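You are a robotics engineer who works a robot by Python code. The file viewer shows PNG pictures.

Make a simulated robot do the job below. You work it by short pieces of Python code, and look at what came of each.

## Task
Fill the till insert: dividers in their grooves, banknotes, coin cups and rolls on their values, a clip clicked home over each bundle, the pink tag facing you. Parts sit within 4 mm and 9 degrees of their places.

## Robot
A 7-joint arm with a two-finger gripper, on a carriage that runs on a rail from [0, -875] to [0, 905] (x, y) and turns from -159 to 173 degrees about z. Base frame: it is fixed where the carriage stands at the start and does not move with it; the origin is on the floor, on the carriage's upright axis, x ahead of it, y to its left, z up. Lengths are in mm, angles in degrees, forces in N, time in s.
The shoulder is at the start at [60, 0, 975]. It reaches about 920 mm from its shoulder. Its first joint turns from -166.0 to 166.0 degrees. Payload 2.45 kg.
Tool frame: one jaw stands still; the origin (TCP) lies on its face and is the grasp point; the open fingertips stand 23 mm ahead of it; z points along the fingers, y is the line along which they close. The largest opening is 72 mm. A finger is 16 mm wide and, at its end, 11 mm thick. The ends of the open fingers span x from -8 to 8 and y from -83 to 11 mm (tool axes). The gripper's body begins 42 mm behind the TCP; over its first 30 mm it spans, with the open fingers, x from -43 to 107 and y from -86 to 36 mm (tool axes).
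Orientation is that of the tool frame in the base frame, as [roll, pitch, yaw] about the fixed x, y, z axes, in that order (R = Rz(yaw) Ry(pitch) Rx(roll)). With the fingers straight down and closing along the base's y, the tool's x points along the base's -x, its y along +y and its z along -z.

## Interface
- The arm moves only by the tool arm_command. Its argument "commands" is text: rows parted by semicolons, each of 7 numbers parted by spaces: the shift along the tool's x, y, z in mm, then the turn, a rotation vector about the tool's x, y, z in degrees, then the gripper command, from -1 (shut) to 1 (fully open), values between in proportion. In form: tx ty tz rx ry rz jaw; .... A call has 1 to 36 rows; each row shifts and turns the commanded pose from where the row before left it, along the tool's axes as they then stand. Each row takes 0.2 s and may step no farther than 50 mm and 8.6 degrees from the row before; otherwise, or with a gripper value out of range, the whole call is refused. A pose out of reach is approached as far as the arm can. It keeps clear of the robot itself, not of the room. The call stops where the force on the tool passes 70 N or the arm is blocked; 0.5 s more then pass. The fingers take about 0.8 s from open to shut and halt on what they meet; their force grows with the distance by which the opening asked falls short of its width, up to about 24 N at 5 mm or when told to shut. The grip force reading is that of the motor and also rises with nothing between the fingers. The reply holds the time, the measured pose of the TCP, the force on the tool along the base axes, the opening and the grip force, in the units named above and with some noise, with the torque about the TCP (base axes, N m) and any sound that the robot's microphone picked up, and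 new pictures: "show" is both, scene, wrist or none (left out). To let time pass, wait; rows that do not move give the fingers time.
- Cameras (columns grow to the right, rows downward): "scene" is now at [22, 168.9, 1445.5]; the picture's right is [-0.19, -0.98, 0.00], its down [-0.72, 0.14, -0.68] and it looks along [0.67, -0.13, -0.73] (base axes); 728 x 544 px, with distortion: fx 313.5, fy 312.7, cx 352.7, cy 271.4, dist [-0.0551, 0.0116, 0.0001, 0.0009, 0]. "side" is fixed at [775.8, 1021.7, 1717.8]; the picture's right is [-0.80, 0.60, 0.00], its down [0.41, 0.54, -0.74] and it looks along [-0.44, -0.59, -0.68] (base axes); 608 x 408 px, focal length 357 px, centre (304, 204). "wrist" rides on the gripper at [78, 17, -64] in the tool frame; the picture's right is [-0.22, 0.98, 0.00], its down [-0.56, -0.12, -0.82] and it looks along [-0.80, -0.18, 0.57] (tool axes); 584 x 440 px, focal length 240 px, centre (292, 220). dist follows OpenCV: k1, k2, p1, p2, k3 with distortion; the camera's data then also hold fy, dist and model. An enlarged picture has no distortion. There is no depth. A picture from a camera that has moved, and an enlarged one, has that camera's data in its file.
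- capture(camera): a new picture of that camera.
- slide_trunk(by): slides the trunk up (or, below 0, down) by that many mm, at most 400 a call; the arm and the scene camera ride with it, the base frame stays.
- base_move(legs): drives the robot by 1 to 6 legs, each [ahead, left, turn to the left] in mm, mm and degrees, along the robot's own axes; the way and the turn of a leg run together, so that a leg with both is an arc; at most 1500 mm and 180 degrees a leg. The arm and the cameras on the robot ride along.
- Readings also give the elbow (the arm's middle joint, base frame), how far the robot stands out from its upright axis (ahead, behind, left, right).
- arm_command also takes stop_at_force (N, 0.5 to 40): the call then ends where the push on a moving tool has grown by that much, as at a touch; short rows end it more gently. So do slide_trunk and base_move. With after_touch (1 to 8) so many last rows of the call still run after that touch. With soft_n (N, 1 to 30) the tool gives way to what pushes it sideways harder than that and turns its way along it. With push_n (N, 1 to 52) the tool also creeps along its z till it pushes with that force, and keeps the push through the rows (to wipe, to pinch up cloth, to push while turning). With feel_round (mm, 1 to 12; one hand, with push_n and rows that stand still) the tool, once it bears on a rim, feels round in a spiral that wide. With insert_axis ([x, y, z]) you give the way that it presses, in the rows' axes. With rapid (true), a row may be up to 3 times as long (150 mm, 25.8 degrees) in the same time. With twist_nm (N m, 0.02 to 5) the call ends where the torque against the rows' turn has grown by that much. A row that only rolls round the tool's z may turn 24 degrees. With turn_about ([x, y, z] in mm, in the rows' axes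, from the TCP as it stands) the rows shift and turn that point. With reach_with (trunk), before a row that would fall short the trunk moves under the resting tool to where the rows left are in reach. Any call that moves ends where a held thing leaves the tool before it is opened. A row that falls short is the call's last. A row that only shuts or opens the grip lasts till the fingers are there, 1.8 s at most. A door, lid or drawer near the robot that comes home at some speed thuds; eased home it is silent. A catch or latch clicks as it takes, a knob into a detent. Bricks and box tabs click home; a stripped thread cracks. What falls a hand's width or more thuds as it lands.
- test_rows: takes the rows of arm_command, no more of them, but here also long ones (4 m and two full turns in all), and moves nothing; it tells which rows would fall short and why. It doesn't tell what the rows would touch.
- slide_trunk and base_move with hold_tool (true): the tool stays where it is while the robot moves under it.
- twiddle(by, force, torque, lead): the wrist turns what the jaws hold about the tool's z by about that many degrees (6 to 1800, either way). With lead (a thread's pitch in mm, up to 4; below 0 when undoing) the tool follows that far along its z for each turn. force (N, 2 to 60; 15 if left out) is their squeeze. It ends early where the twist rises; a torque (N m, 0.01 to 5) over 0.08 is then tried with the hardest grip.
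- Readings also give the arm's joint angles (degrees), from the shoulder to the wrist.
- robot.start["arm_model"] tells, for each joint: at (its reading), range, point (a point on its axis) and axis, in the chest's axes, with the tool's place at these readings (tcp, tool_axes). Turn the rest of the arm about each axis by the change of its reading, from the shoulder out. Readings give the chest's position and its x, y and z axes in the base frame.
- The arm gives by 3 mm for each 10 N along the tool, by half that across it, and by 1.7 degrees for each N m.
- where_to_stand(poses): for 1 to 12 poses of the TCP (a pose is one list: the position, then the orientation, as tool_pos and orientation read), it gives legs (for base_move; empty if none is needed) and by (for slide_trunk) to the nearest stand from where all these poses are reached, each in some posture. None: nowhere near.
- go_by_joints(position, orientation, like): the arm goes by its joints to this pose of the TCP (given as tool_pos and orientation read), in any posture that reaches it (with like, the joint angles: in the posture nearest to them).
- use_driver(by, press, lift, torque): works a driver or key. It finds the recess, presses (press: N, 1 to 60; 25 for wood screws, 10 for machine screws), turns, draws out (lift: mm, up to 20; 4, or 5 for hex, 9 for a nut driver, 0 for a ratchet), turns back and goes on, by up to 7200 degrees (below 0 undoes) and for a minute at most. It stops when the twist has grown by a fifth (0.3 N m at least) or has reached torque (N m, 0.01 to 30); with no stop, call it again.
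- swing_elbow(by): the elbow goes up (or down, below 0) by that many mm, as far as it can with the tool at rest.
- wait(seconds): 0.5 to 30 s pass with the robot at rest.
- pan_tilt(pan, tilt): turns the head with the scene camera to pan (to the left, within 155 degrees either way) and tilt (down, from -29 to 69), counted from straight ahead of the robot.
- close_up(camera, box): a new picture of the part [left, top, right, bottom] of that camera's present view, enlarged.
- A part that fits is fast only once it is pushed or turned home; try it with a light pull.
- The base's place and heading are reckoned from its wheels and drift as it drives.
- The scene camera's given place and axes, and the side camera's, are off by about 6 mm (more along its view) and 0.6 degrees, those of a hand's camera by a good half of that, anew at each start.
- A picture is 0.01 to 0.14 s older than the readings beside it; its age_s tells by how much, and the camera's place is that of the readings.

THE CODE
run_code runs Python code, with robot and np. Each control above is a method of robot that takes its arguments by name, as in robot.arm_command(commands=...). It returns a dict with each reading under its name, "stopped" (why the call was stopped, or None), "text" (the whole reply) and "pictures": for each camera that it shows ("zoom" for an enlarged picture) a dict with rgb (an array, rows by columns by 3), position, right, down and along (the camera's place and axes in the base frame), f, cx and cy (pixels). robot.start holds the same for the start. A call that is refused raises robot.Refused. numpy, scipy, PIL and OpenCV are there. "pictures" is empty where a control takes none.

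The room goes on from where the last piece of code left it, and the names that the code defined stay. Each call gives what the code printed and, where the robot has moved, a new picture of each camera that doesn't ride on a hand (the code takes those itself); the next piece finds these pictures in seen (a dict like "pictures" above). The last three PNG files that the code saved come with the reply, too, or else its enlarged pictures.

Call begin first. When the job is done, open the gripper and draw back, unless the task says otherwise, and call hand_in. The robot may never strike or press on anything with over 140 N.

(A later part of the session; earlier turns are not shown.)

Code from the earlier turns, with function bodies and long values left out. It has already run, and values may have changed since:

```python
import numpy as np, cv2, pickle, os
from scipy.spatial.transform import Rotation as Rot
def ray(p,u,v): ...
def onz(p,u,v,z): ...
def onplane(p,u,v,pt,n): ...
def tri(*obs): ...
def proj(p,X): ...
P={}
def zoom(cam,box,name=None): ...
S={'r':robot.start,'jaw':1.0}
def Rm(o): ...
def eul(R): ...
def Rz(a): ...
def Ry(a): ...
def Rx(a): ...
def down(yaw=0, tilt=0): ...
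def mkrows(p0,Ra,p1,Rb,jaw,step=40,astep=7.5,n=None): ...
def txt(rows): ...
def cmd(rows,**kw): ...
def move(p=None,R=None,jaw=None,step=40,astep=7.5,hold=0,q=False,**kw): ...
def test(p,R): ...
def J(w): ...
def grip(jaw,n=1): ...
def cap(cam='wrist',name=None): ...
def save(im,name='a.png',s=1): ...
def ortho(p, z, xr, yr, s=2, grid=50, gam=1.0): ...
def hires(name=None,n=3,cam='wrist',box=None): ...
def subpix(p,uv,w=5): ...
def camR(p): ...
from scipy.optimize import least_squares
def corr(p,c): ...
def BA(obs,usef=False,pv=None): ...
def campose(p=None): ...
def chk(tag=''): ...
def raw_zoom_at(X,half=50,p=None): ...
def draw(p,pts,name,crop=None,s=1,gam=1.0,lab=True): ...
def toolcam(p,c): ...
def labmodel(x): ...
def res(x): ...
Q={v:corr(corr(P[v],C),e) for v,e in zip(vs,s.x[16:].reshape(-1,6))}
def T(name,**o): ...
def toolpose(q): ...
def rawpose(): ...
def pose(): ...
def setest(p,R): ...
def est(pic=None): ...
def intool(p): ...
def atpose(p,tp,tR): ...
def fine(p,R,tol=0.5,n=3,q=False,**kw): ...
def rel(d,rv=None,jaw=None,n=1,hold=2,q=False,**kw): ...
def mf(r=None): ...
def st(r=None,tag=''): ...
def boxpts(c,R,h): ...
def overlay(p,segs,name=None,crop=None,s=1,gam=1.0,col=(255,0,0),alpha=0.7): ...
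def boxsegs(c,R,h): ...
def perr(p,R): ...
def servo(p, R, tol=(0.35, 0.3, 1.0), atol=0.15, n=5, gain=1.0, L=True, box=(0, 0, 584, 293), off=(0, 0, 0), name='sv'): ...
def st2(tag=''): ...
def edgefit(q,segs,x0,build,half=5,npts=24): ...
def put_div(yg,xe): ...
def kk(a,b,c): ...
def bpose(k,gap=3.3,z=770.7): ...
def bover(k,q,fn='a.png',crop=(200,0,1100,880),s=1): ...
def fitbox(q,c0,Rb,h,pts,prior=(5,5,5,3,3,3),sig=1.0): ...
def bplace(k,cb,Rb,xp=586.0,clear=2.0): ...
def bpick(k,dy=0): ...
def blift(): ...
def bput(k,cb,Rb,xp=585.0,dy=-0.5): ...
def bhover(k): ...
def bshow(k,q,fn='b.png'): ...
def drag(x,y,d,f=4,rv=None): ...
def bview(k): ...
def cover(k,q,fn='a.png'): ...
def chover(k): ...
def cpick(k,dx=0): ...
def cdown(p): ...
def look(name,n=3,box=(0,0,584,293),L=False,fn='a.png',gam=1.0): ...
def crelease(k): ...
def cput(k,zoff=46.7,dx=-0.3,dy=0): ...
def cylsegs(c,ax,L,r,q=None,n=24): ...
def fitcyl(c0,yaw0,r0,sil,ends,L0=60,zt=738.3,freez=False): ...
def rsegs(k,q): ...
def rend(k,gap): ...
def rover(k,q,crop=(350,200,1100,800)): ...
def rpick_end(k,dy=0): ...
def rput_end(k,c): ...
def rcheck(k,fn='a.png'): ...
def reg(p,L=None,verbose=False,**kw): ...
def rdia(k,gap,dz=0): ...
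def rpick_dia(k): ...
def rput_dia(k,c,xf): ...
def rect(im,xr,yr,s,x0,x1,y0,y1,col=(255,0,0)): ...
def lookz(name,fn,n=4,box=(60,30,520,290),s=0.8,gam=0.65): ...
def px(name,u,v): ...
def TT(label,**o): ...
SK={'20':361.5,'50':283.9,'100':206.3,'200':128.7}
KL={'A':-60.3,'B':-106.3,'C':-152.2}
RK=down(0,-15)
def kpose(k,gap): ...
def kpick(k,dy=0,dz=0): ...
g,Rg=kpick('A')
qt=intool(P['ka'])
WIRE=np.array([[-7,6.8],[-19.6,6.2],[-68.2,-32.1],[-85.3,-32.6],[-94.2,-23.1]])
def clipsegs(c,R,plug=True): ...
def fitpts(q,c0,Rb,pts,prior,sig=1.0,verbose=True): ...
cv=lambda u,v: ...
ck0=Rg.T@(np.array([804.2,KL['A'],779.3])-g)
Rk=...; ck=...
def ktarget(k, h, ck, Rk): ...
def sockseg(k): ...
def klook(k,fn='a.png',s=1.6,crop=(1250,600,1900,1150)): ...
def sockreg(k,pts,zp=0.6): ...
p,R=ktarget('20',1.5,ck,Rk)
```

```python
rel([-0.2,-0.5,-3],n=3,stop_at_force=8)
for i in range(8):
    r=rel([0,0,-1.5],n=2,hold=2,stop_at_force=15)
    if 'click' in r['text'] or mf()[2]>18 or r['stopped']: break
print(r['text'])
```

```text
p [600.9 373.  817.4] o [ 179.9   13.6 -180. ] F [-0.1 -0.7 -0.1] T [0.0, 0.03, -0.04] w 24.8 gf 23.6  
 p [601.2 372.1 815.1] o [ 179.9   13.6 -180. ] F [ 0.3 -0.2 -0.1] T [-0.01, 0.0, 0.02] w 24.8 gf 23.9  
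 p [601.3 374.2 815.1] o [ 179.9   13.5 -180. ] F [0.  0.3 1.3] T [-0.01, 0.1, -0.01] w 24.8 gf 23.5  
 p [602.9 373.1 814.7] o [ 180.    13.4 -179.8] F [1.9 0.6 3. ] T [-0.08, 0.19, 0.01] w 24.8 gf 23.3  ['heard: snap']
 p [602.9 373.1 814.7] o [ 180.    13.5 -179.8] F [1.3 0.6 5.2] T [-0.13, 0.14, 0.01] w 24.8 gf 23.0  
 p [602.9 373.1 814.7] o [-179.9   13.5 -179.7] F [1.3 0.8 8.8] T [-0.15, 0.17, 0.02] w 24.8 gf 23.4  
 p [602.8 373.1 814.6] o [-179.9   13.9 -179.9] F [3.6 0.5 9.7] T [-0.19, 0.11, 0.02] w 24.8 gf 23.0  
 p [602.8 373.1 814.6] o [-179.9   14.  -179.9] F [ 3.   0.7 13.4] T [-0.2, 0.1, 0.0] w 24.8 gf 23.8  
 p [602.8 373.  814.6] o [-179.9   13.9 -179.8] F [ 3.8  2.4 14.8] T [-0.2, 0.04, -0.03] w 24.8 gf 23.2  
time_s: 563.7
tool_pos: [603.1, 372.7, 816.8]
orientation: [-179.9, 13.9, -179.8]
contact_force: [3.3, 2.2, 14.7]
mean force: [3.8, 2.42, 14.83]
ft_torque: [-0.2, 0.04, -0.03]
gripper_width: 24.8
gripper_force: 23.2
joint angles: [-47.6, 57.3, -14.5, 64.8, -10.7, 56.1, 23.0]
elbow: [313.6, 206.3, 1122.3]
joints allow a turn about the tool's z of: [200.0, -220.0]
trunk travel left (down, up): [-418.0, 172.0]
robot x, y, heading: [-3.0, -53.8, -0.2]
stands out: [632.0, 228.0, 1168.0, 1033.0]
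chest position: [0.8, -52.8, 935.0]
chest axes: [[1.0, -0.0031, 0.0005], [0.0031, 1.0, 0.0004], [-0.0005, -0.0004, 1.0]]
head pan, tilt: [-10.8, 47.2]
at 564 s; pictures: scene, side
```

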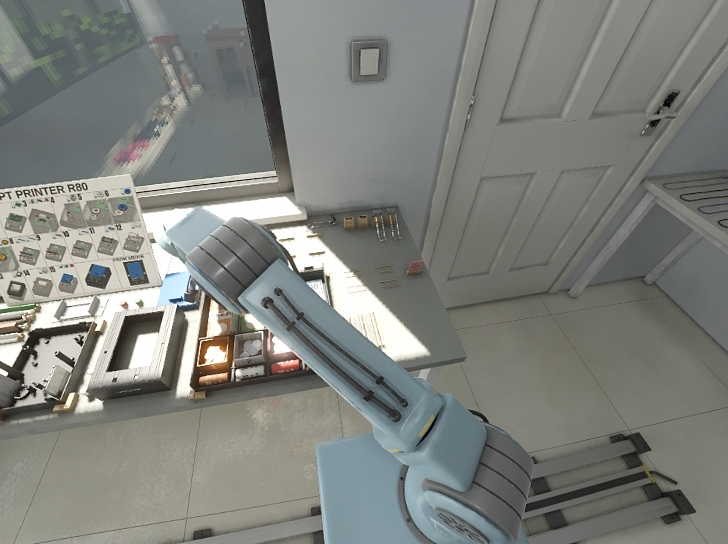

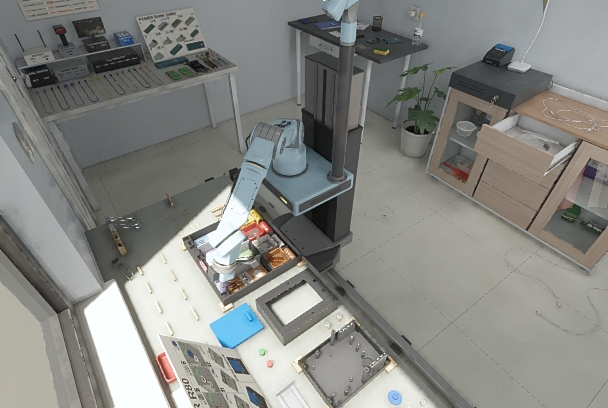

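```python
def pulltest(lim=-2.5):
    z0=pose()[0][2]
    for i in range(12):
        f=mf()[2]
        d=float(np.clip((f-lim)*0.3,0.8,2.5))
        rel([0,0,d],n=1,hold=3)
        if mf()[2]<lim or pose()[0][2]>z0+3: break
    ok=mf()[2]<lim
    if ok: rel([0,0,-1.2],hold=3)
    return ok
ok=pulltest();print(ok)
q=klook('20',crop=(1240,700,1810,1200),s=1.2)
```

```text
p [602.8 373.1 814.6] o [-179.9   13.9 -179.8] F [ 2.4  0.6 11.2] T [-0.18, 0.0, 0.05] w 24.8 gf 22.9  
 p [602.8 373.1 814.6] o [-179.9   13.9 -179.8] F [2.9 0.1 7.5] T [-0.19, -0.05, 0.0] w 24.8 gf 23.0  
 p [602.8 373.  814.6] o [ 180.    13.9 -179.8] F [3.5 2.3 1.8] T [-0.13, -0.07, -0.04] w 24.8 gf 23.0  
 p [602.9 373.  814.6] o [ 180.    13.8 -179.8] F [1.6 2.8 0.2] T [-0.01, -0.14, 0.02] w 24.8 gf 23.4  
 p [602.9 373.  814.6] o [ 180.    13.8 -179.8] F [ 1.2  3.  -0.2] T [-0.03, -0.07, 0.03] w 24.8 gf 23.1  
 p [602.9 373.  814.6] o [-180.    13.8 -179.8] F [-0.2  0.7 -2.4] T [-0.04, -0.03, 0.01] w 24.8 gf 23.3  
 p [602.9 373.  814.6] o [ 180.    13.7 -179.8] F [-1.6 -0.3 -5.7] T [-0.09, -0.1, 0.04] w 24.8 gf 23.4  
 p [602.9 373.  814.6] o [ 180.    13.7 -179.8] F [-1.7 -0.6 -3.7] T [-0.02, -0.01, 0.03] w 24.8 gf 23.0  
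True
kk tool [602.56, 372.94, 813.93] [179.88, 13.72, -179.83]
at 571 s; pictures: scene, side, a.png
```

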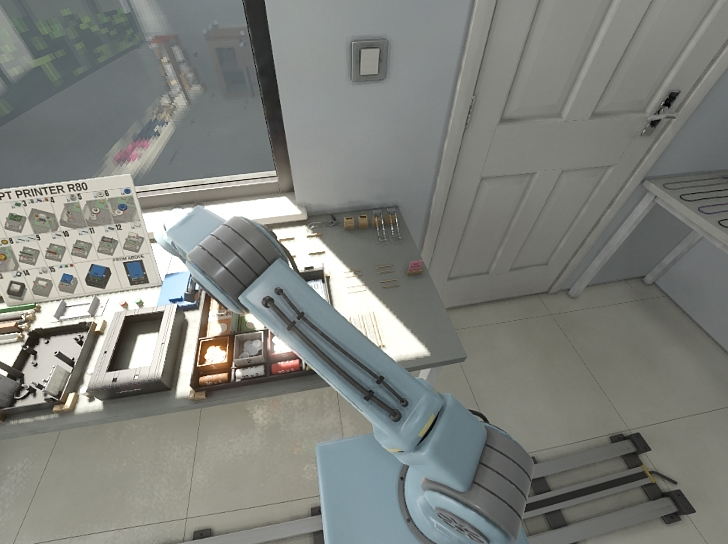

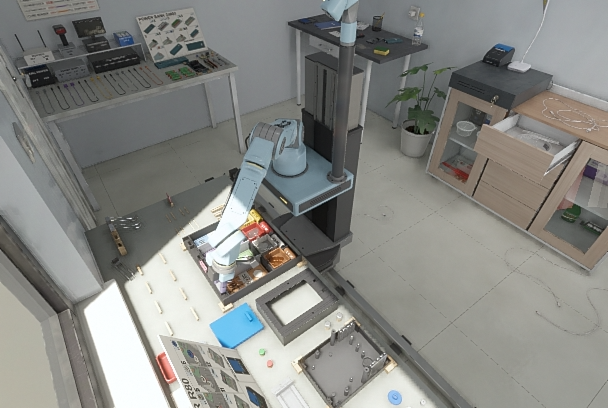

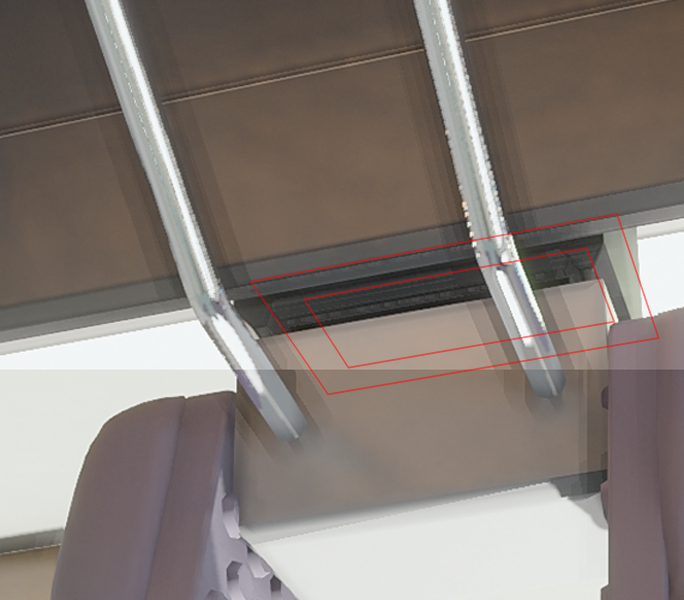

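```python
def krelease():
    f=mf()
    if np.abs(f).max()>1.5: rel(np.clip(f*0.25,-1.2,1.2),hold=2)
    grip(J(32));rel([0,3,0],q=True);rel([-5,0,55],n=4,q=True)
krelease()
move([530,335,880],down(0,10),hold=2,q=True)
q=look('x1',fn=None)
overlay(q,clipsegs([607.85,SK['20']-1.3,785.0],np.eye(3)),'b.png',[750,100,1450,800],1.2,0.7,alpha=0.4)
def khover(k):
    p,R=kpose(k,3)
    move([700,KL[k]+40,890],RK,jaw=J(32),q=True)
    move(p+[-10,0,60],R,q=True)
    fine(p+[0,0,22],R,tol=0.8);print(S['r']['joint angles'])
    q=look('sv',fn=None,box=(97,0,486,293))
    overlay(q,clipsegs([803.8,KL[k],779.3],np.eye(3),False),'a.png',[600,250,1050,650],1.5,0.65,alpha=0.5)
khover('B')
```

```text
p [602.9 373.  814.6] o [ 180.    13.9 -179.7] F [ 1.1  0.2 -1.7] T [-0.08, -0.03, 0.07] w 24.8 gf 23.3  
 p [602.6 373.5 814.7] o [ 180.    14.  -179.7] F [ 1.1  0.3 -0.3] T [0.0, 0.0, 0.01] w 32.1 gf 0.0  
x1 tool [528.84, 334.8, 879.01] [179.65, -10.37, 179.82]
fine 3 err [-0.8 -0.7 -0.7] [0.14, -0.01, -0.05] F [-0.1, -0.2, 0.7] w 32.1
[0.2, 62.4, -7.3, 49.4, -7.9, 62.7, -24.2]
sv tool [797.85, -91.0, 828.36] [179.85, 15.01, 179.92]
at 582 s; pictures: scene, side, b.png, a.png
```

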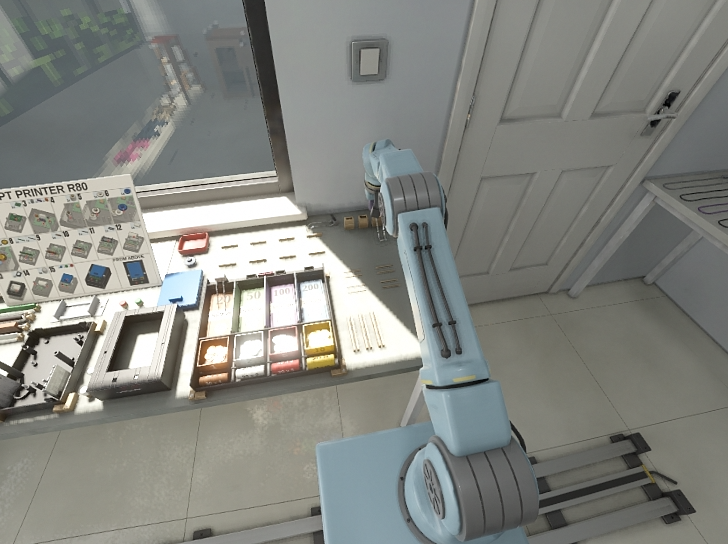

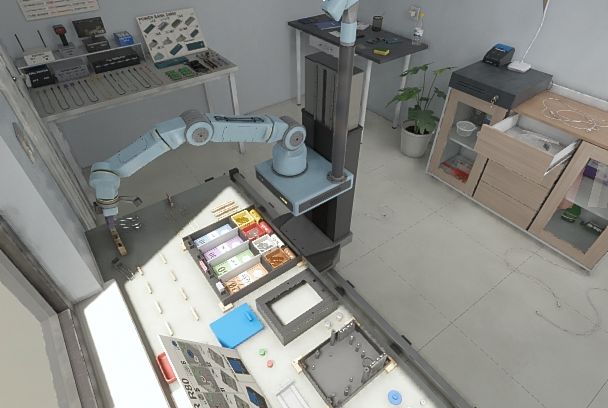

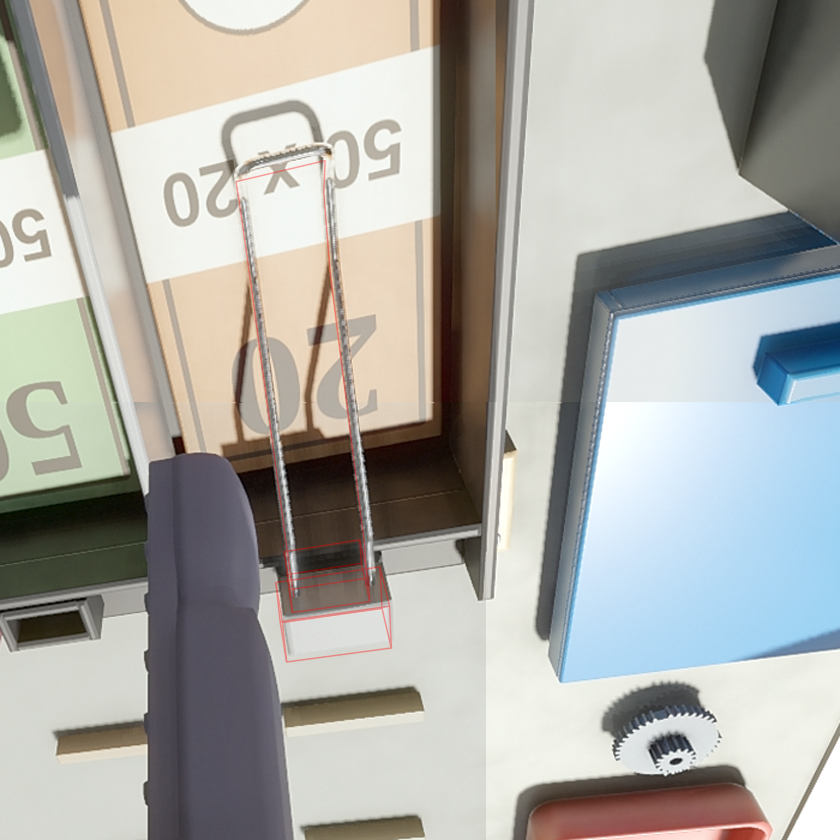

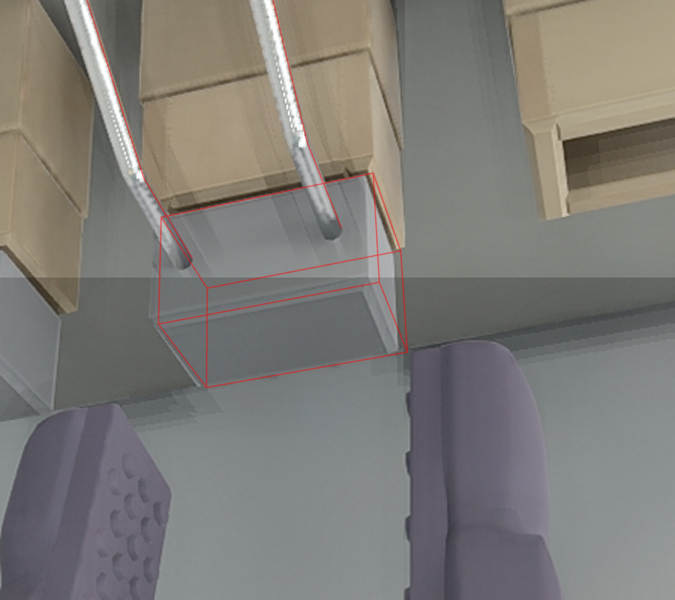

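```python
def kinhand(name):
    p0=pose()[0]
    move([770,p0[1],865],RK,step=15,hold=2,q=True)
    q=look(name,fn=None,n=6,box=(200,73,297,219));qt=intool(P[name])
    overlay(qt,clipsegs(ckA,RkA),'a.png',[1250,600,1780,1300],1.4,0.65,alpha=0.5);return qt
ckA,RkA=ck.copy(),Rk.copy()
g,Rg=kpick('B',dy=-0.8)
qt=kinhand('kb')
```

```text
p [798.9 -91.4 809.5] o [179.9  15.1 179.8] F [ 0.  -0.2 -0.1] T [-0.01, 0.0, 0.02] w 32.1 gf 0.0  
 p [799.1 -94.2 806.4] o [-179.4   15.  -179.4] F [ 0.  -0.4 -0.2] T [-0.02, 0.03, 0.0] w 25.3 gf 15.5  
 p [799.9 -94.3 804.5] o [-179.8   15.2 -179.5] F [ 1.9 -0.7  0.1] T [-0.08, -0.09, 0.01] w 24.9 gf 23.8  
[798.9 -94.8 806. ]
 p [799.5 -93.1 813.8] o [-179.8   14.9 -179.6] F [-0.5 -1.  -0.6] T [-0.07, 0.04, -0.04] w 24.9 gf 23.6  
 p [799.2 -92.6 843. ] o [-179.8   14.9 -179.6] F [ 0.3 -0.1 -0.3] T [-0.01, 0.0, -0.05] w 24.9 gf 23.5  
kb tool [769.51, -93.87, 864.93] [-179.99, 14.95, 179.83]
at 591 s; pictures: scene, side, a.png
```

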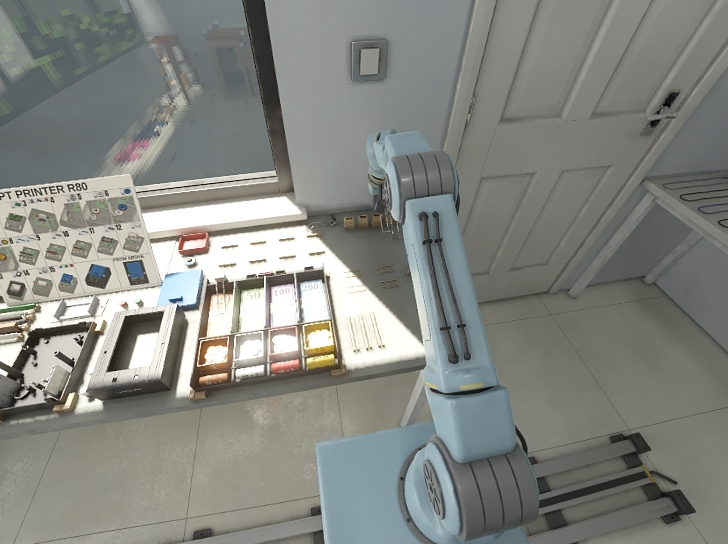

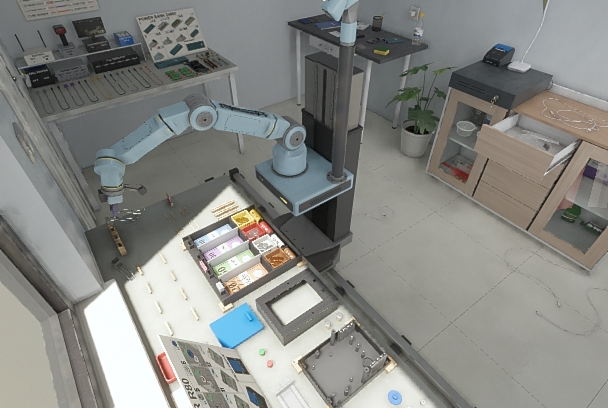

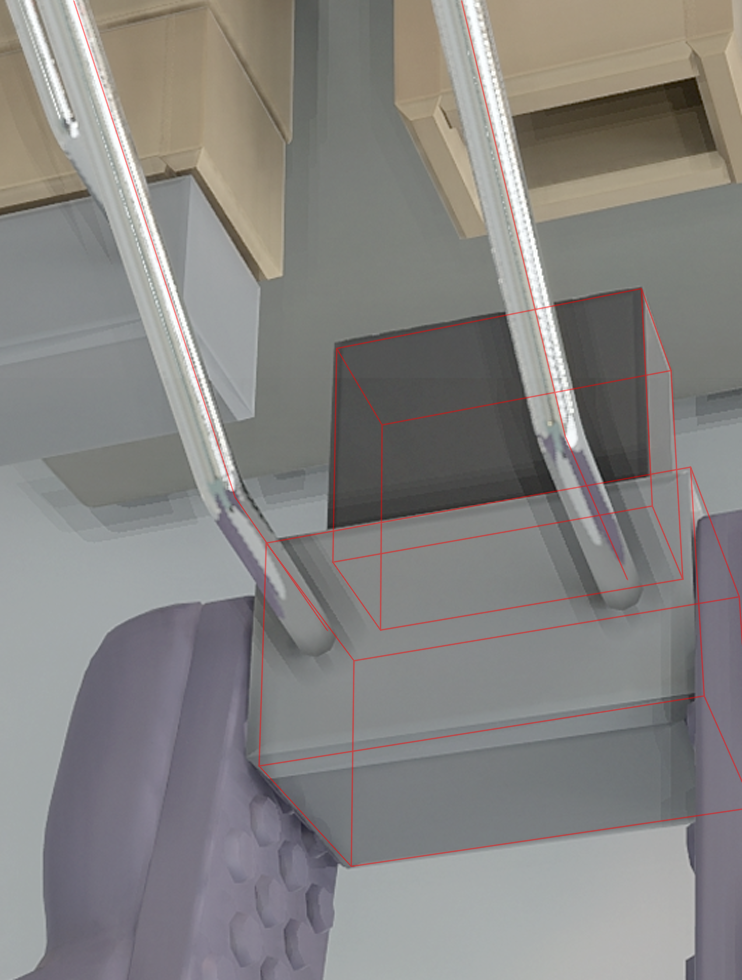

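```python
KP=[(-4,-10,-16),(-4,10,-16),(4,10,-16),(-7,13,0),(7,-13,15),(-19.6,-9,6.2),(-19.6,9,6.2),(-7,-9,6.8),(-7,9,6.8)]
def kfit(uvs,g,Rg,k):
    c0=Rg.T@(np.array([804.2,KL[k],779.3])-g);c0[1]=-12.45;print('prior',c0)
    return fitpts(qt,c0,RkA,[(X,cv(*uv)) for X,uv in zip(KP,uvs)],(1.2,0.15,1.2,0.4,0.5,0.4),2.0)
ck,Rk=kfit([(334,342),(643,288),(673,378),(690,472),(350,867),(224,500),(560,434),(315,641),(620,594)],g,Rg,'B')
KO=np.array([-0.7,-1.2,2.7])
def kover(k):
    p,R=ktarget(k,3,ck,Rk);p=p+KO;print(p)
    p0=pose()[0]
    move([720,p0[1],885],RK,step=25,q=True)
    r=move([p[0],p[1],885],R,step=30,hold=1,q=True)
    est()
    move(p+[0,0,10],R,step=10,hold=2,stop_at_force=3,q=True);est()
    move(p,R,step=3,hold=3,stop_at_force=3)
    return klook(k,crop=(1240,590,1810,1000))
q=kover('50')
```

```text
prior [  2.  -12.4  27.2]
fit [2.52, -12.4, 26.83] [-0.69, 0.02, 0.02] res [-0.1, 4.0, -0.8, 1.1, -0.5, -4.0, -1.0, -0.2, -4.6, 3.3, 0.6, -0.5, -0.7, 4.9, 3.4, -4.9, 2.3, -6.0]
[603.3 295.4 829.5]
 p [603.2 295.2 829.2] o [-178.7   14.  -180. ] F [-0.  -0.4 -0.5] T [0.0, -0.01, -0.01] w 24.9 gf 23.5  
kk tool [603.31, 295.5, 829.21] [-178.94, 13.96, -179.99]
at 599 s; pictures: scene, side, a.png
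```

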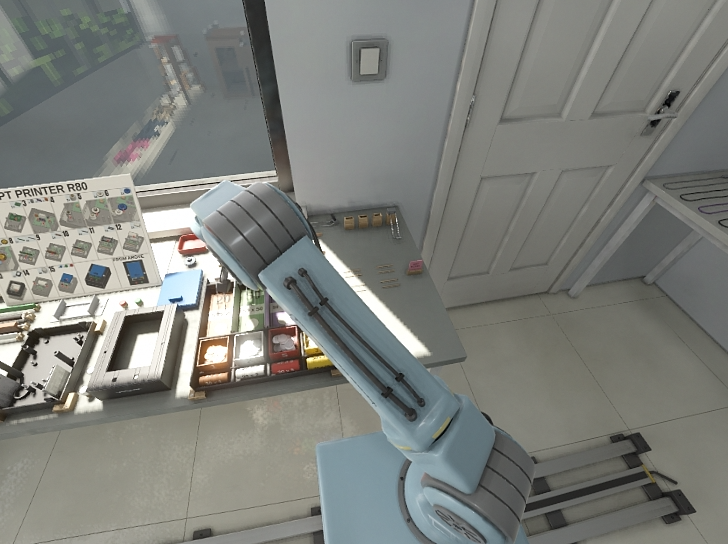

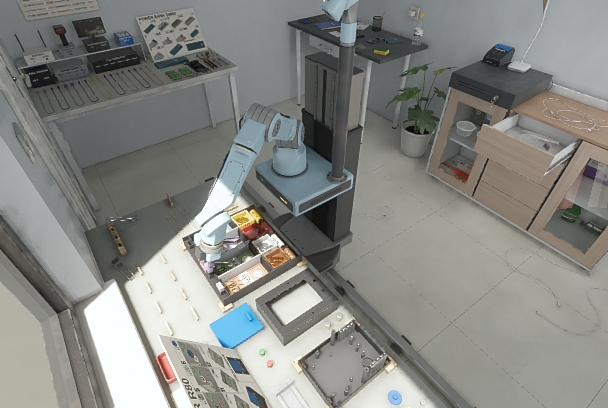

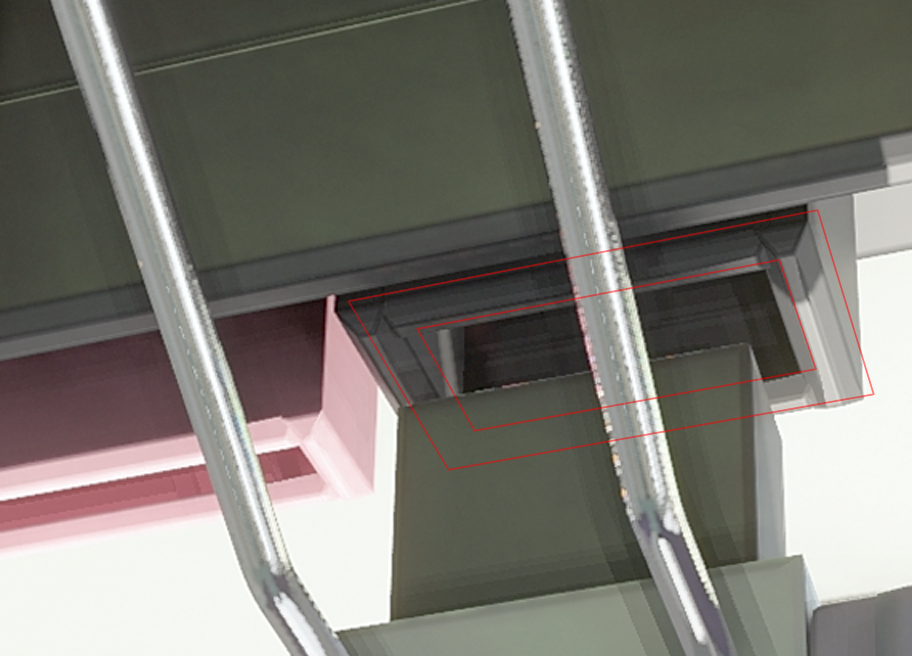

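```python
Rk=down(0,-13.7).T
KT=np.array([-1.2,0.3,1.55])
def kalign(k,pts):
    e=sockreg(k,list(zip([(-7.5,-13.2,0),(-7.5,13.2,0),(7.5,13.2,0)],pts)))
    p,R=ktarget(k,0,ck,Rk);p=p+KT
    move(p+[0,0,2],R,step=2,hold=3,stop_at_force=3)
    r=rel([0,0,-8],n=8,stop_at_force=4)
    klook(k,crop=(1240,590,1810,1000),s=1.3)
    return r
r=kalign('50',[(337,300),(808,207),(862,397)])
```

```text
fit [607.48, 283.38, 781.42] [0.0, -0.0, -0.0] res [-0.1, 0.1, -0.9, 1.2, 1.2, -2.2]
plug tip rel. socket [-0.13, -1.07, 5.38] angles [-1.03, -0.26, -0.25]
 p [603.2 297.1 827.7] o [-180.    13.7  179.8] F [-0.   0.5 -0. ] T [0.04, 0.0, 0.01] w 24.9 gf 23.8  
 p [603.4 297.2 825.4] o [-179.9   13.7  179.8] F [ 0.2 -1.2  0.1] T [-0.03, 0.0, -0.04] w 24.9 gf 23.5 stopped in row 5: the force on the tool changed by as much as was aske 
kk tool [603.13, 297.12, 825.59] [-180.0, 13.65, 179.73]
at 602 s; pictures: scene, side, a.png
```

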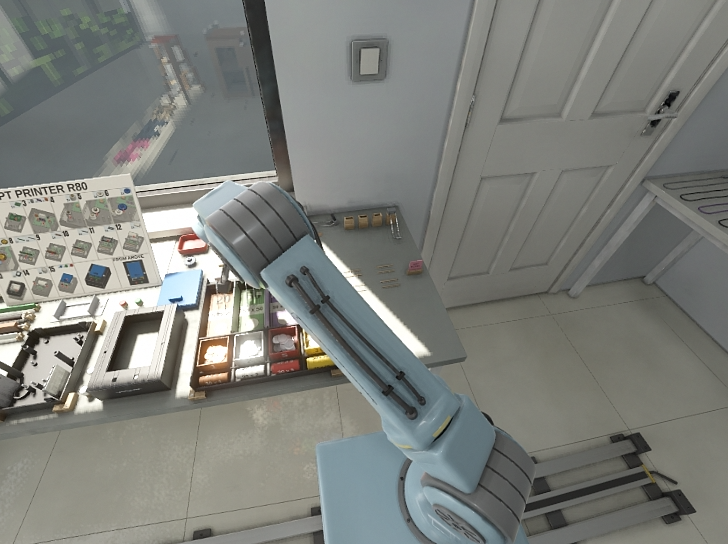

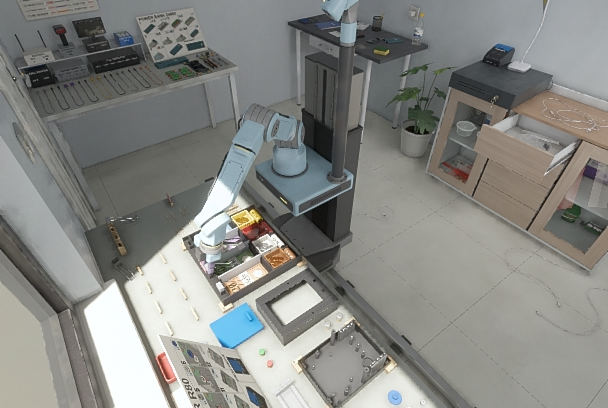

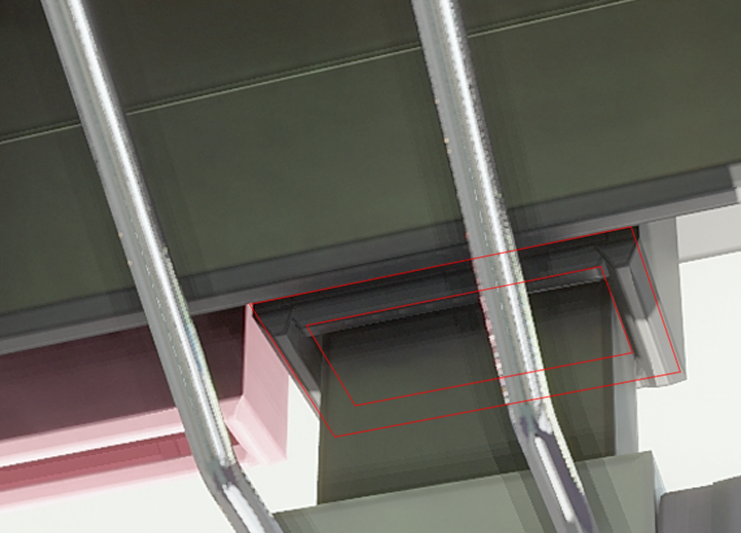

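```python
def kpush(zrim):
    snapped=False
    for i in range(14):
        z=pose()[0][2];f=mf()
        lat=np.clip(f[:2]*0.2,-0.6,0.6)*(np.abs(f[:2])>0.8)
        dz=-3 if z>zrim-9 else -1.5
        r=rel([lat[0],lat[1],dz],n=3,hold=2,stop_at_force=5 if z>zrim-4 else 15)
        if 'snap' in r['text'] or 'click' in r['text']: snapped=True
        if snapped and mf()[2]>5: break
        if mf()[2]>16: break
        if r['stopped'] and pose()[0][2]>zrim-3: print('on rim');break
    return snapped
zr=825.8
rel([0,-0.8,0],n=2)
sn=kpush(zr);print(sn)
```

```text
p [603.4 297.2 825.4] o [-179.9   13.7  179.8] F [-0.5 -0.9 -0.2] T [-0.07, 0.04, 0.02] w 24.9 gf 23.5  
 p [604.1 296.8 822.1] o [-179.9   13.7  179.8] F [-0.   0.1 -0.3] T [0.01, 0.01, -0.01] w 24.9 gf 23.4  
 p [604.2 296.1 817.4] o [-180.    13.5  179.7] F [-2.5  0.5 -0.3] T [0.02, 0.1, 0.0] w 24.9 gf 23.5  
 p [604.9 296.2 817.3] o [-180.    13.7  179.8] F [-0.9  0.4 -0.1] T [0.0, 0.05, 0.02] w 24.9 gf 23.1  
 p [603.6 295.2 812.3] o [-180.    13.7  179.7] F [-0.2 -0.  -0.7] T [-0.01, 0.05, -0.02] w 24.9 gf 23.5  
 p [604.6 296.9 811.3] o [-179.8   13.4  179.9] F [1.6 1.3 0.9] T [-0.06, 0.2, -0.02] w 24.9 gf 23.2  ['heard: snap']
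 p [604.6 296.9 811.4] o [-179.9   13.5  179.9] F [1.2 0.6 4.8] T [-0.06, 0.19, 0.02] w 24.9 gf 23.1  
 p [604.7 296.9 811.3] o [180.   13.4 179.9] F [-2.   0.2  6.6] T [-0.02, 0.19, 0.03] w 24.9 gf 23.9  
True
at 611 s; pictures: scene, side
```

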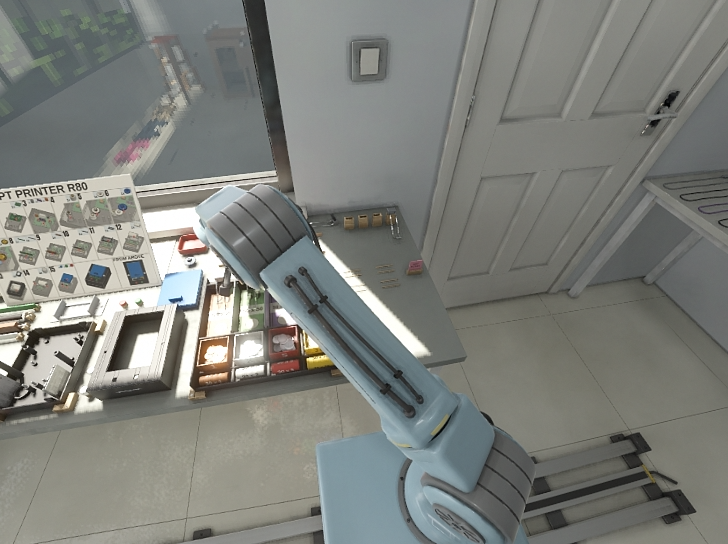

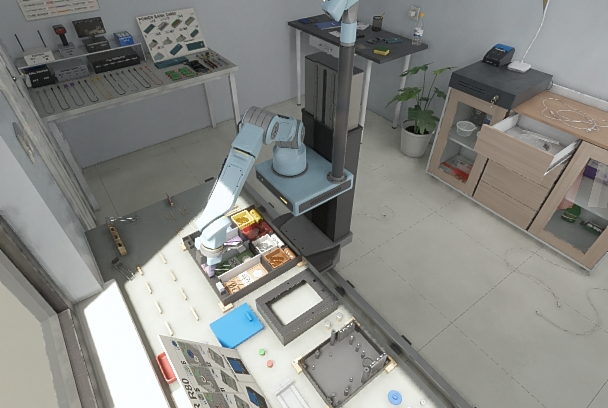

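```python
ok=pulltest();print(ok)
if ok:
    krelease();khover('C')
```

```text
p [604.7 296.9 811.4] o [179.9  13.4 179.9] F [0.8 0.6 2.8] T [0.1, 0.14, 0.04] w 24.9 gf 23.1  
 p [604.7 296.9 811.4] o [179.9  13.4 179.9] F [ 0.5  0.2 -1.7] T [0.11, 0.11, 0.02] w 24.9 gf 23.8  
 p [604.7 296.9 811.4] o [179.9  13.4 179.9] F [-0.1 -0.6 -4.4] T [0.11, 0.05, 0.05] w 24.9 gf 22.6  
 p [604.7 296.9 811.4] o [179.9  13.4 179.9] F [-0.9 -1.  -3.5] T [0.08, 0.1, 0.02] w 24.9 gf 23.2  
True
 p [604.7 296.9 811.4] o [179.9  13.4 179.9] F [-0.5 -1.2 -0.5] T [0.08, 0.14, -0.01] w 24.9 gf 23.6  
 p [603.2 296.5 811.6] o [179.9  13.4 179.9] F [0.2 0.5 0. ] T [0.03, -0.01, 0.01] w 31.9 gf 0.1  
fine 3 err [-1.2 -0.4  1.1] [-0.01, 0.03, -0.07] F [0.3, -0.2, -0.6] w 31.9
[4.6, 63.2, -5.7, 47.2, -9.4, 64.5, -28.0]
sv tool [797.43, -136.57, 830.13] [-179.99, 14.97, 179.93]
at 624 s; pictures: scene, side, a.png
```

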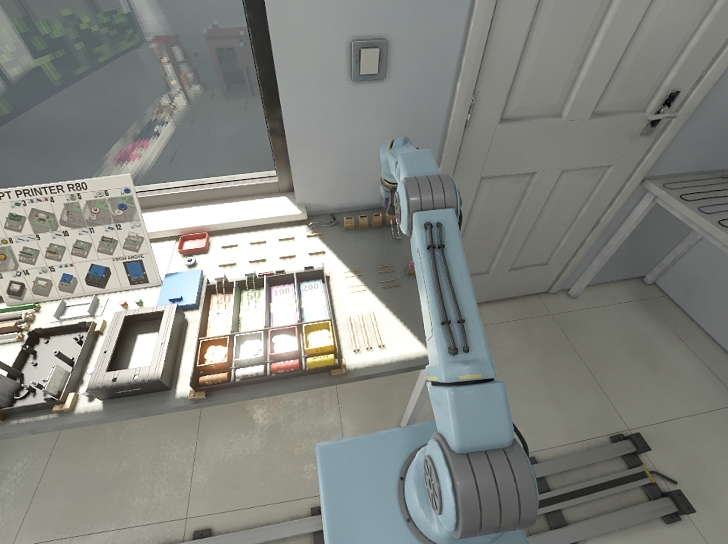

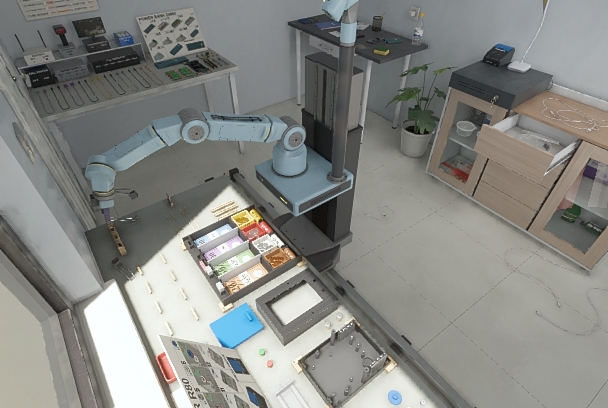

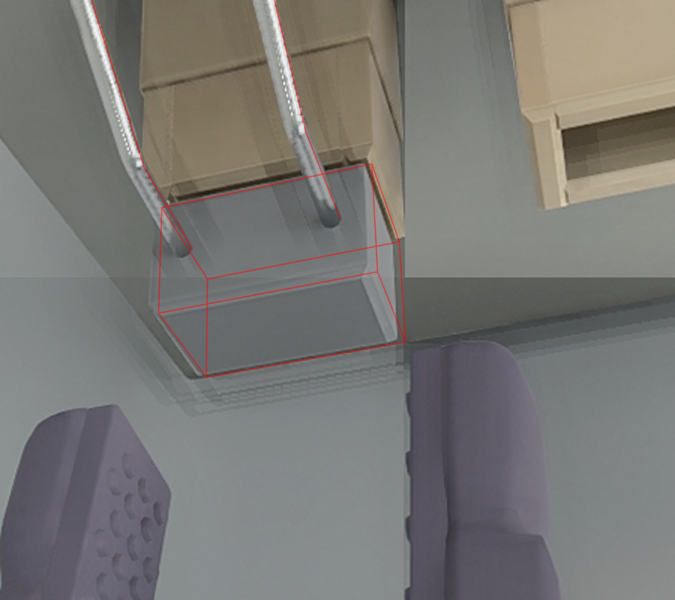

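```python
g,Rg=kpick('C',dy=-0.8)
qt=kinhand('kc')
```

```text
p [ 800.  -136.2  807.7] o [-179.9   15.1  179.9] F [-0.4 -0.  -0.1] T [0.01, -0.01, 0.0] w 31.9 gf 0.0  
 p [ 800.2 -139.5  805.4] o [179.7  15.1 179.8] F [ 0.3 -0.3  0.3] T [-0.04, 0.04, 0.01] w 25.2 gf 15.7  
 p [ 800.2 -139.5  805.4] o [179.7  15.1 179.8] F [ 0.2 -0.2  0.1] T [-0.01, 0.0, 0.02] w 24.8 gf 23.7  
[ 799.6 -139.5  805.4]
 p [ 799.1 -139.8  815. ] o [179.7  15.2 179.9] F [ 2.6  0.  -0.8] T [-0.03, -0.1, 0.03] w 24.8 gf 23.5  
 p [ 798.3 -139.5  843. ] o [179.7  15.1 179.8] F [-0.2  0.2  0.2] T [0.05, 0.02, 0.01] w 24.8 gf 23.1  
kc tool [770.49, -141.64, 865.42] [-179.9, 14.92, -179.58]
at 633 s; pictures: scene, side, a.png
```

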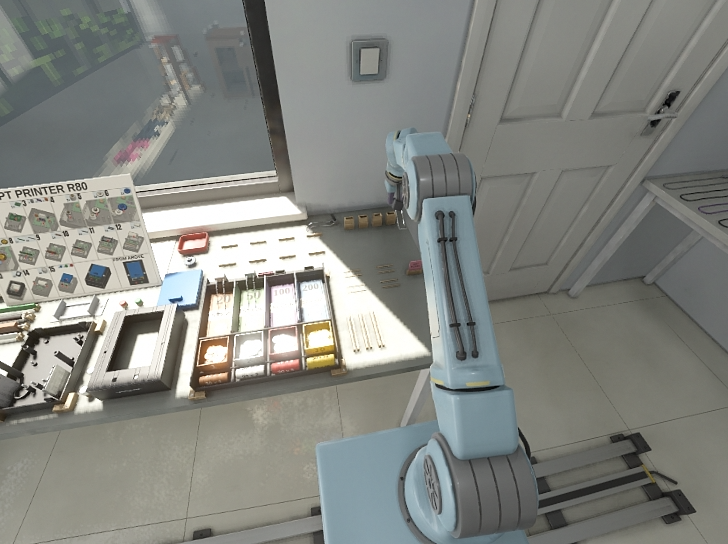

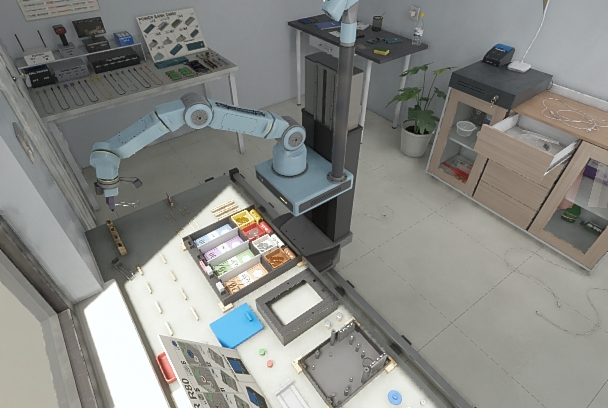

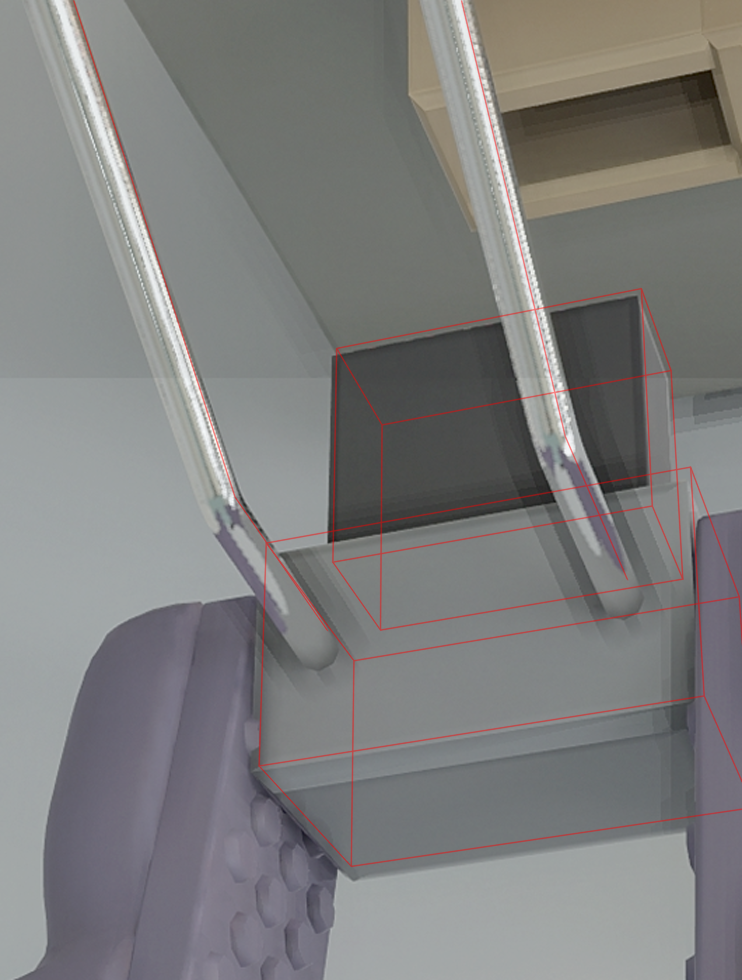

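```python
ck,_=kfit([(332,356),(640,295),(671,386),(690,481),(353,880),(223,514),(560,446),(316,654),(621,604)],g,Rg,'C')
Rk=down(0,-13.7).T
KO=np.array([-0.3,0.0,2.3])
q=kover('100')
```

```text
prior [  2.3 -12.4  26.3]
fit [2.43, -12.4, 26.02] [-0.28, 0.09, -0.15] res [-0.7, 1.7, -0.1, 2.2, -0.3, -3.9, -1.0, 0.1, -5.8, 2.8, 0.6, -0.8, -0.6, 4.3, 2.6, -5.2, 2.1, -5.7]
[603.7 218.7 828.5]
 p [603.2 218.8 827.8] o [180.   13.8 179.7] F [0.2 0.6 0. ] T [0.01, -0.02, -0.02] w 24.8 gf 23.2  
kk tool [603.0, 218.77, 828.67] [179.94, 13.68, 179.74]
at 641 s; pictures: scene, side, a.png
```

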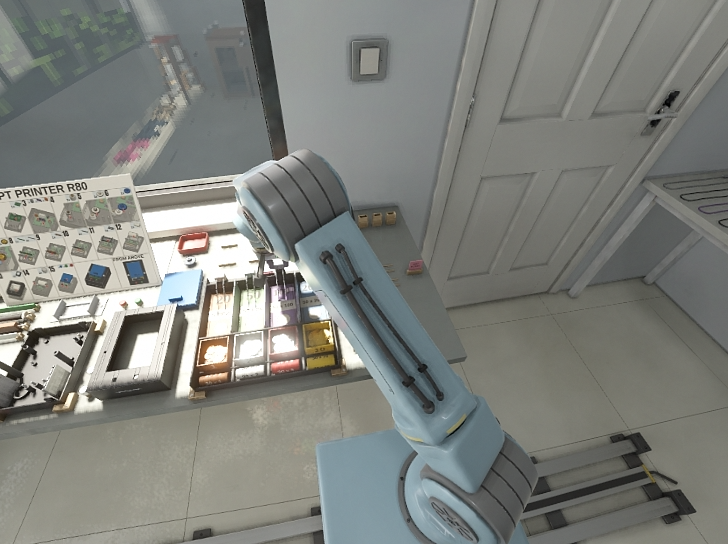

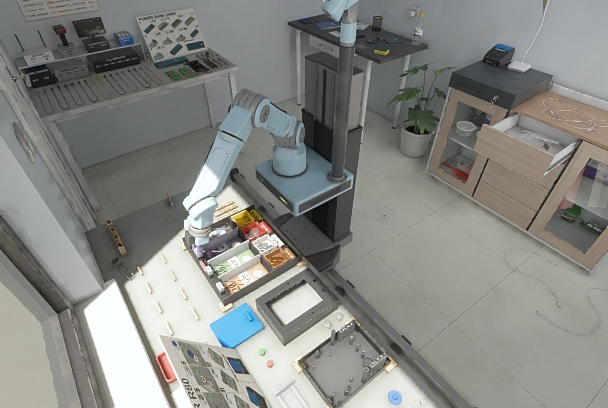

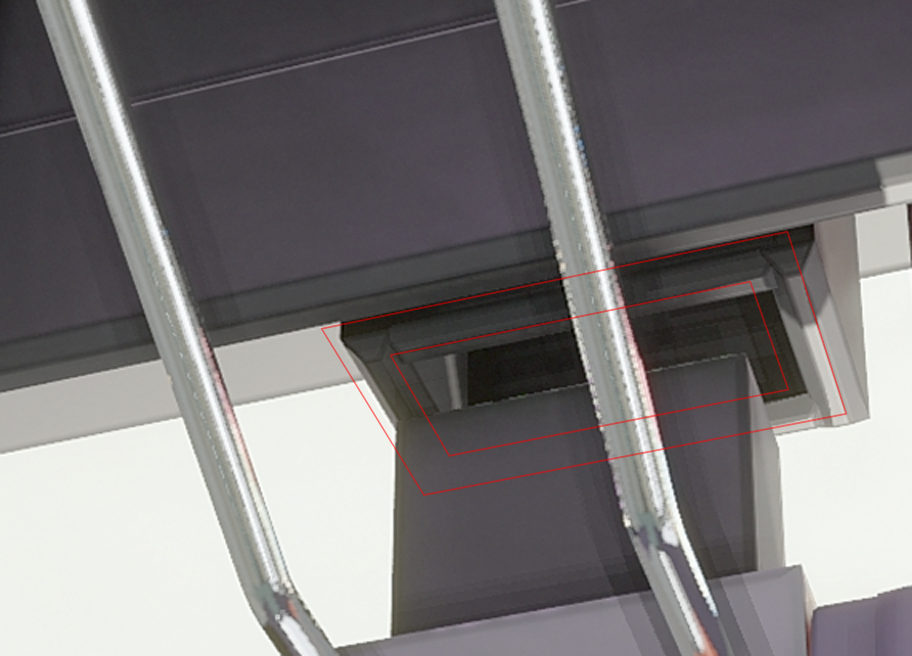

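```python
KT=np.array([-0.8,0.0,1.3])
r=kalign('100',[(341,330),(814,230),(869,417)])
```

```text
fit [607.39, 207.72, 782.09] [-0.0, -0.0, -0.0] res [0.7, -0.3, -0.9, 1.1, 0.2, -1.2]
plug tip rel. socket [-0.64, -1.33, 4.7] angles [0.06, 0.02, -0.24]
 p [603.3 219.1 827.4] o [ 179.9   13.8 -179.9] F [ 0.2 -0.  -0.3] T [0.0, -0.01, -0.02] w 24.8 gf 23.3  
 p [602.7 217.9 818.4] o [ 179.9   13.8 -179.9] F [-0.2  0.9 -0. ] T [0.0, 0.03, 0.02] w 24.8 gf 23.7  
kk tool [603.1, 218.44, 818.14] [179.93, 13.75, -179.79]
at 644 s; pictures: scene, side, a.png
```

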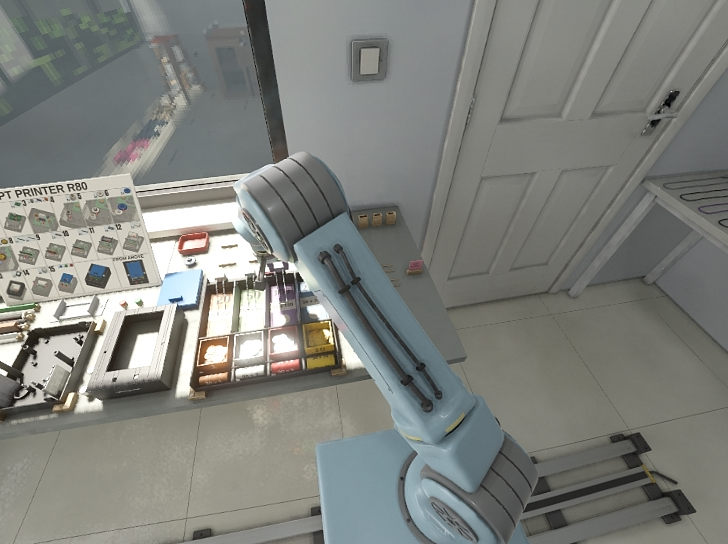

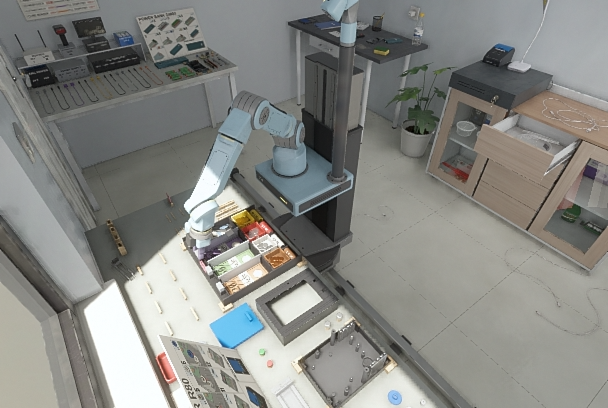

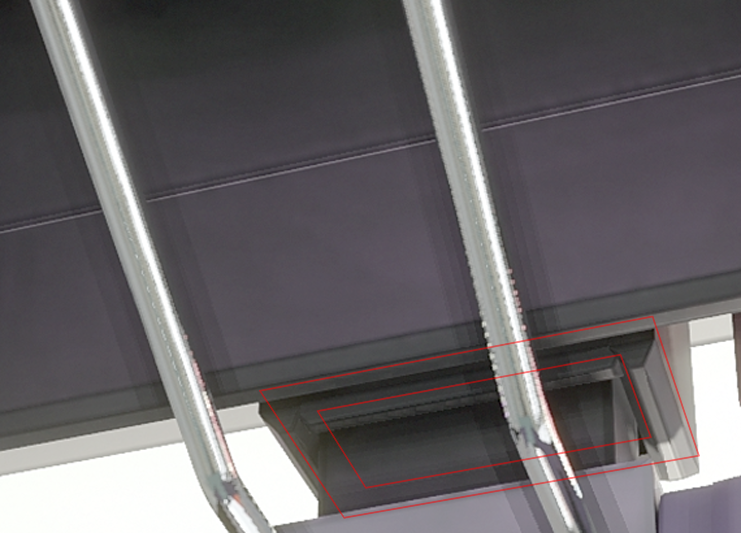

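```python
sn=kpush(824.7);print(sn)
if sn:
    ok=pulltest();print(ok)
    if ok: krelease()
z=zoom('scene',[200,255,335,356]);save(z,'a.png')
```

```text
p [603.9 218.2 815.6] o [ 179.9   13.7 -179.8] F [-1.7  0.1 -0. ] T [0.0, 0.09, -0.05] w 24.8 gf 23.9  
 p [603.  218.4 813.4] o [-180.    13.9 -179.8] F [-0.3 -0.2 -0. ] T [0.01, 0.01, 0.0] w 24.8 gf 23.5  
 p [603.2 219.2 812. ] o [-179.8   13.6 -179.8] F [ 1.4 -0.2 -0.2] T [-0.03, 0.15, -0.03] w 24.8 gf 23.6  ['heard: snap']
 p [603.2 219.2 812. ] o [-179.8   13.7 -179.8] F [ 1.4 -0.3  2.5] T [-0.05, 0.2, -0.06] w 24.8 gf 23.8  
 p [603.2 219.3 811.9] o [-179.6   13.8 -179.8] F [-2.9 -2.2  7.1] T [-0.11, 0.14, -0.06] w 24.8 gf 23.4  
True
 p [603.2 219.3 811.9] o [-179.6   13.8 -179.8] F [ 0.2 -2.3  2.5] T [-0.14, 0.11, -0.04] w 24.8 gf 23.5  
 p [603.2 219.3 812. ] o [-179.6   13.8 -179.8] F [-0.1 -2.7 -1.7] T [-0.11, 0.11, -0.08] w 24.8 gf 23.2  
 p [603.2 219.3 812. ] o [-179.6   13.8 -179.8] F [ 0.3 -2.4 -1.6] T [-0.09, 0.1, -0.05] w 24.8 gf 23.1  
 p [603.2 219.2 812. ] o [-179.7   13.8 -179.8] F [ 0.3 -0.7 -5. ] T [-0.08, 0.06, -0.03] w 24.8 gf 23.8  
 p [603.2 219.2 812. ] o [-179.7   13.8 -179.8] F [-0.7 -0.5 -6.1] T [-0.13, 0.13, -0.02] w 24.8 gf 23.2  
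True
 p [603.2 219.2 812. ] o [-179.7   13.8 -179.8] F [-0.9 -0.5 -3.6] T [-0.1, 0.13, -0.03] w 24.8 gf 23.2  
 p [603.5 220.2 812.7] o [-179.7   13.8 -179.8] F [-0.4  0.  -1.6] T [-0.01, 0.01, -0.01] w 32.1 gf 0.0
at 658 s; pictures: scene, side, a.png
```

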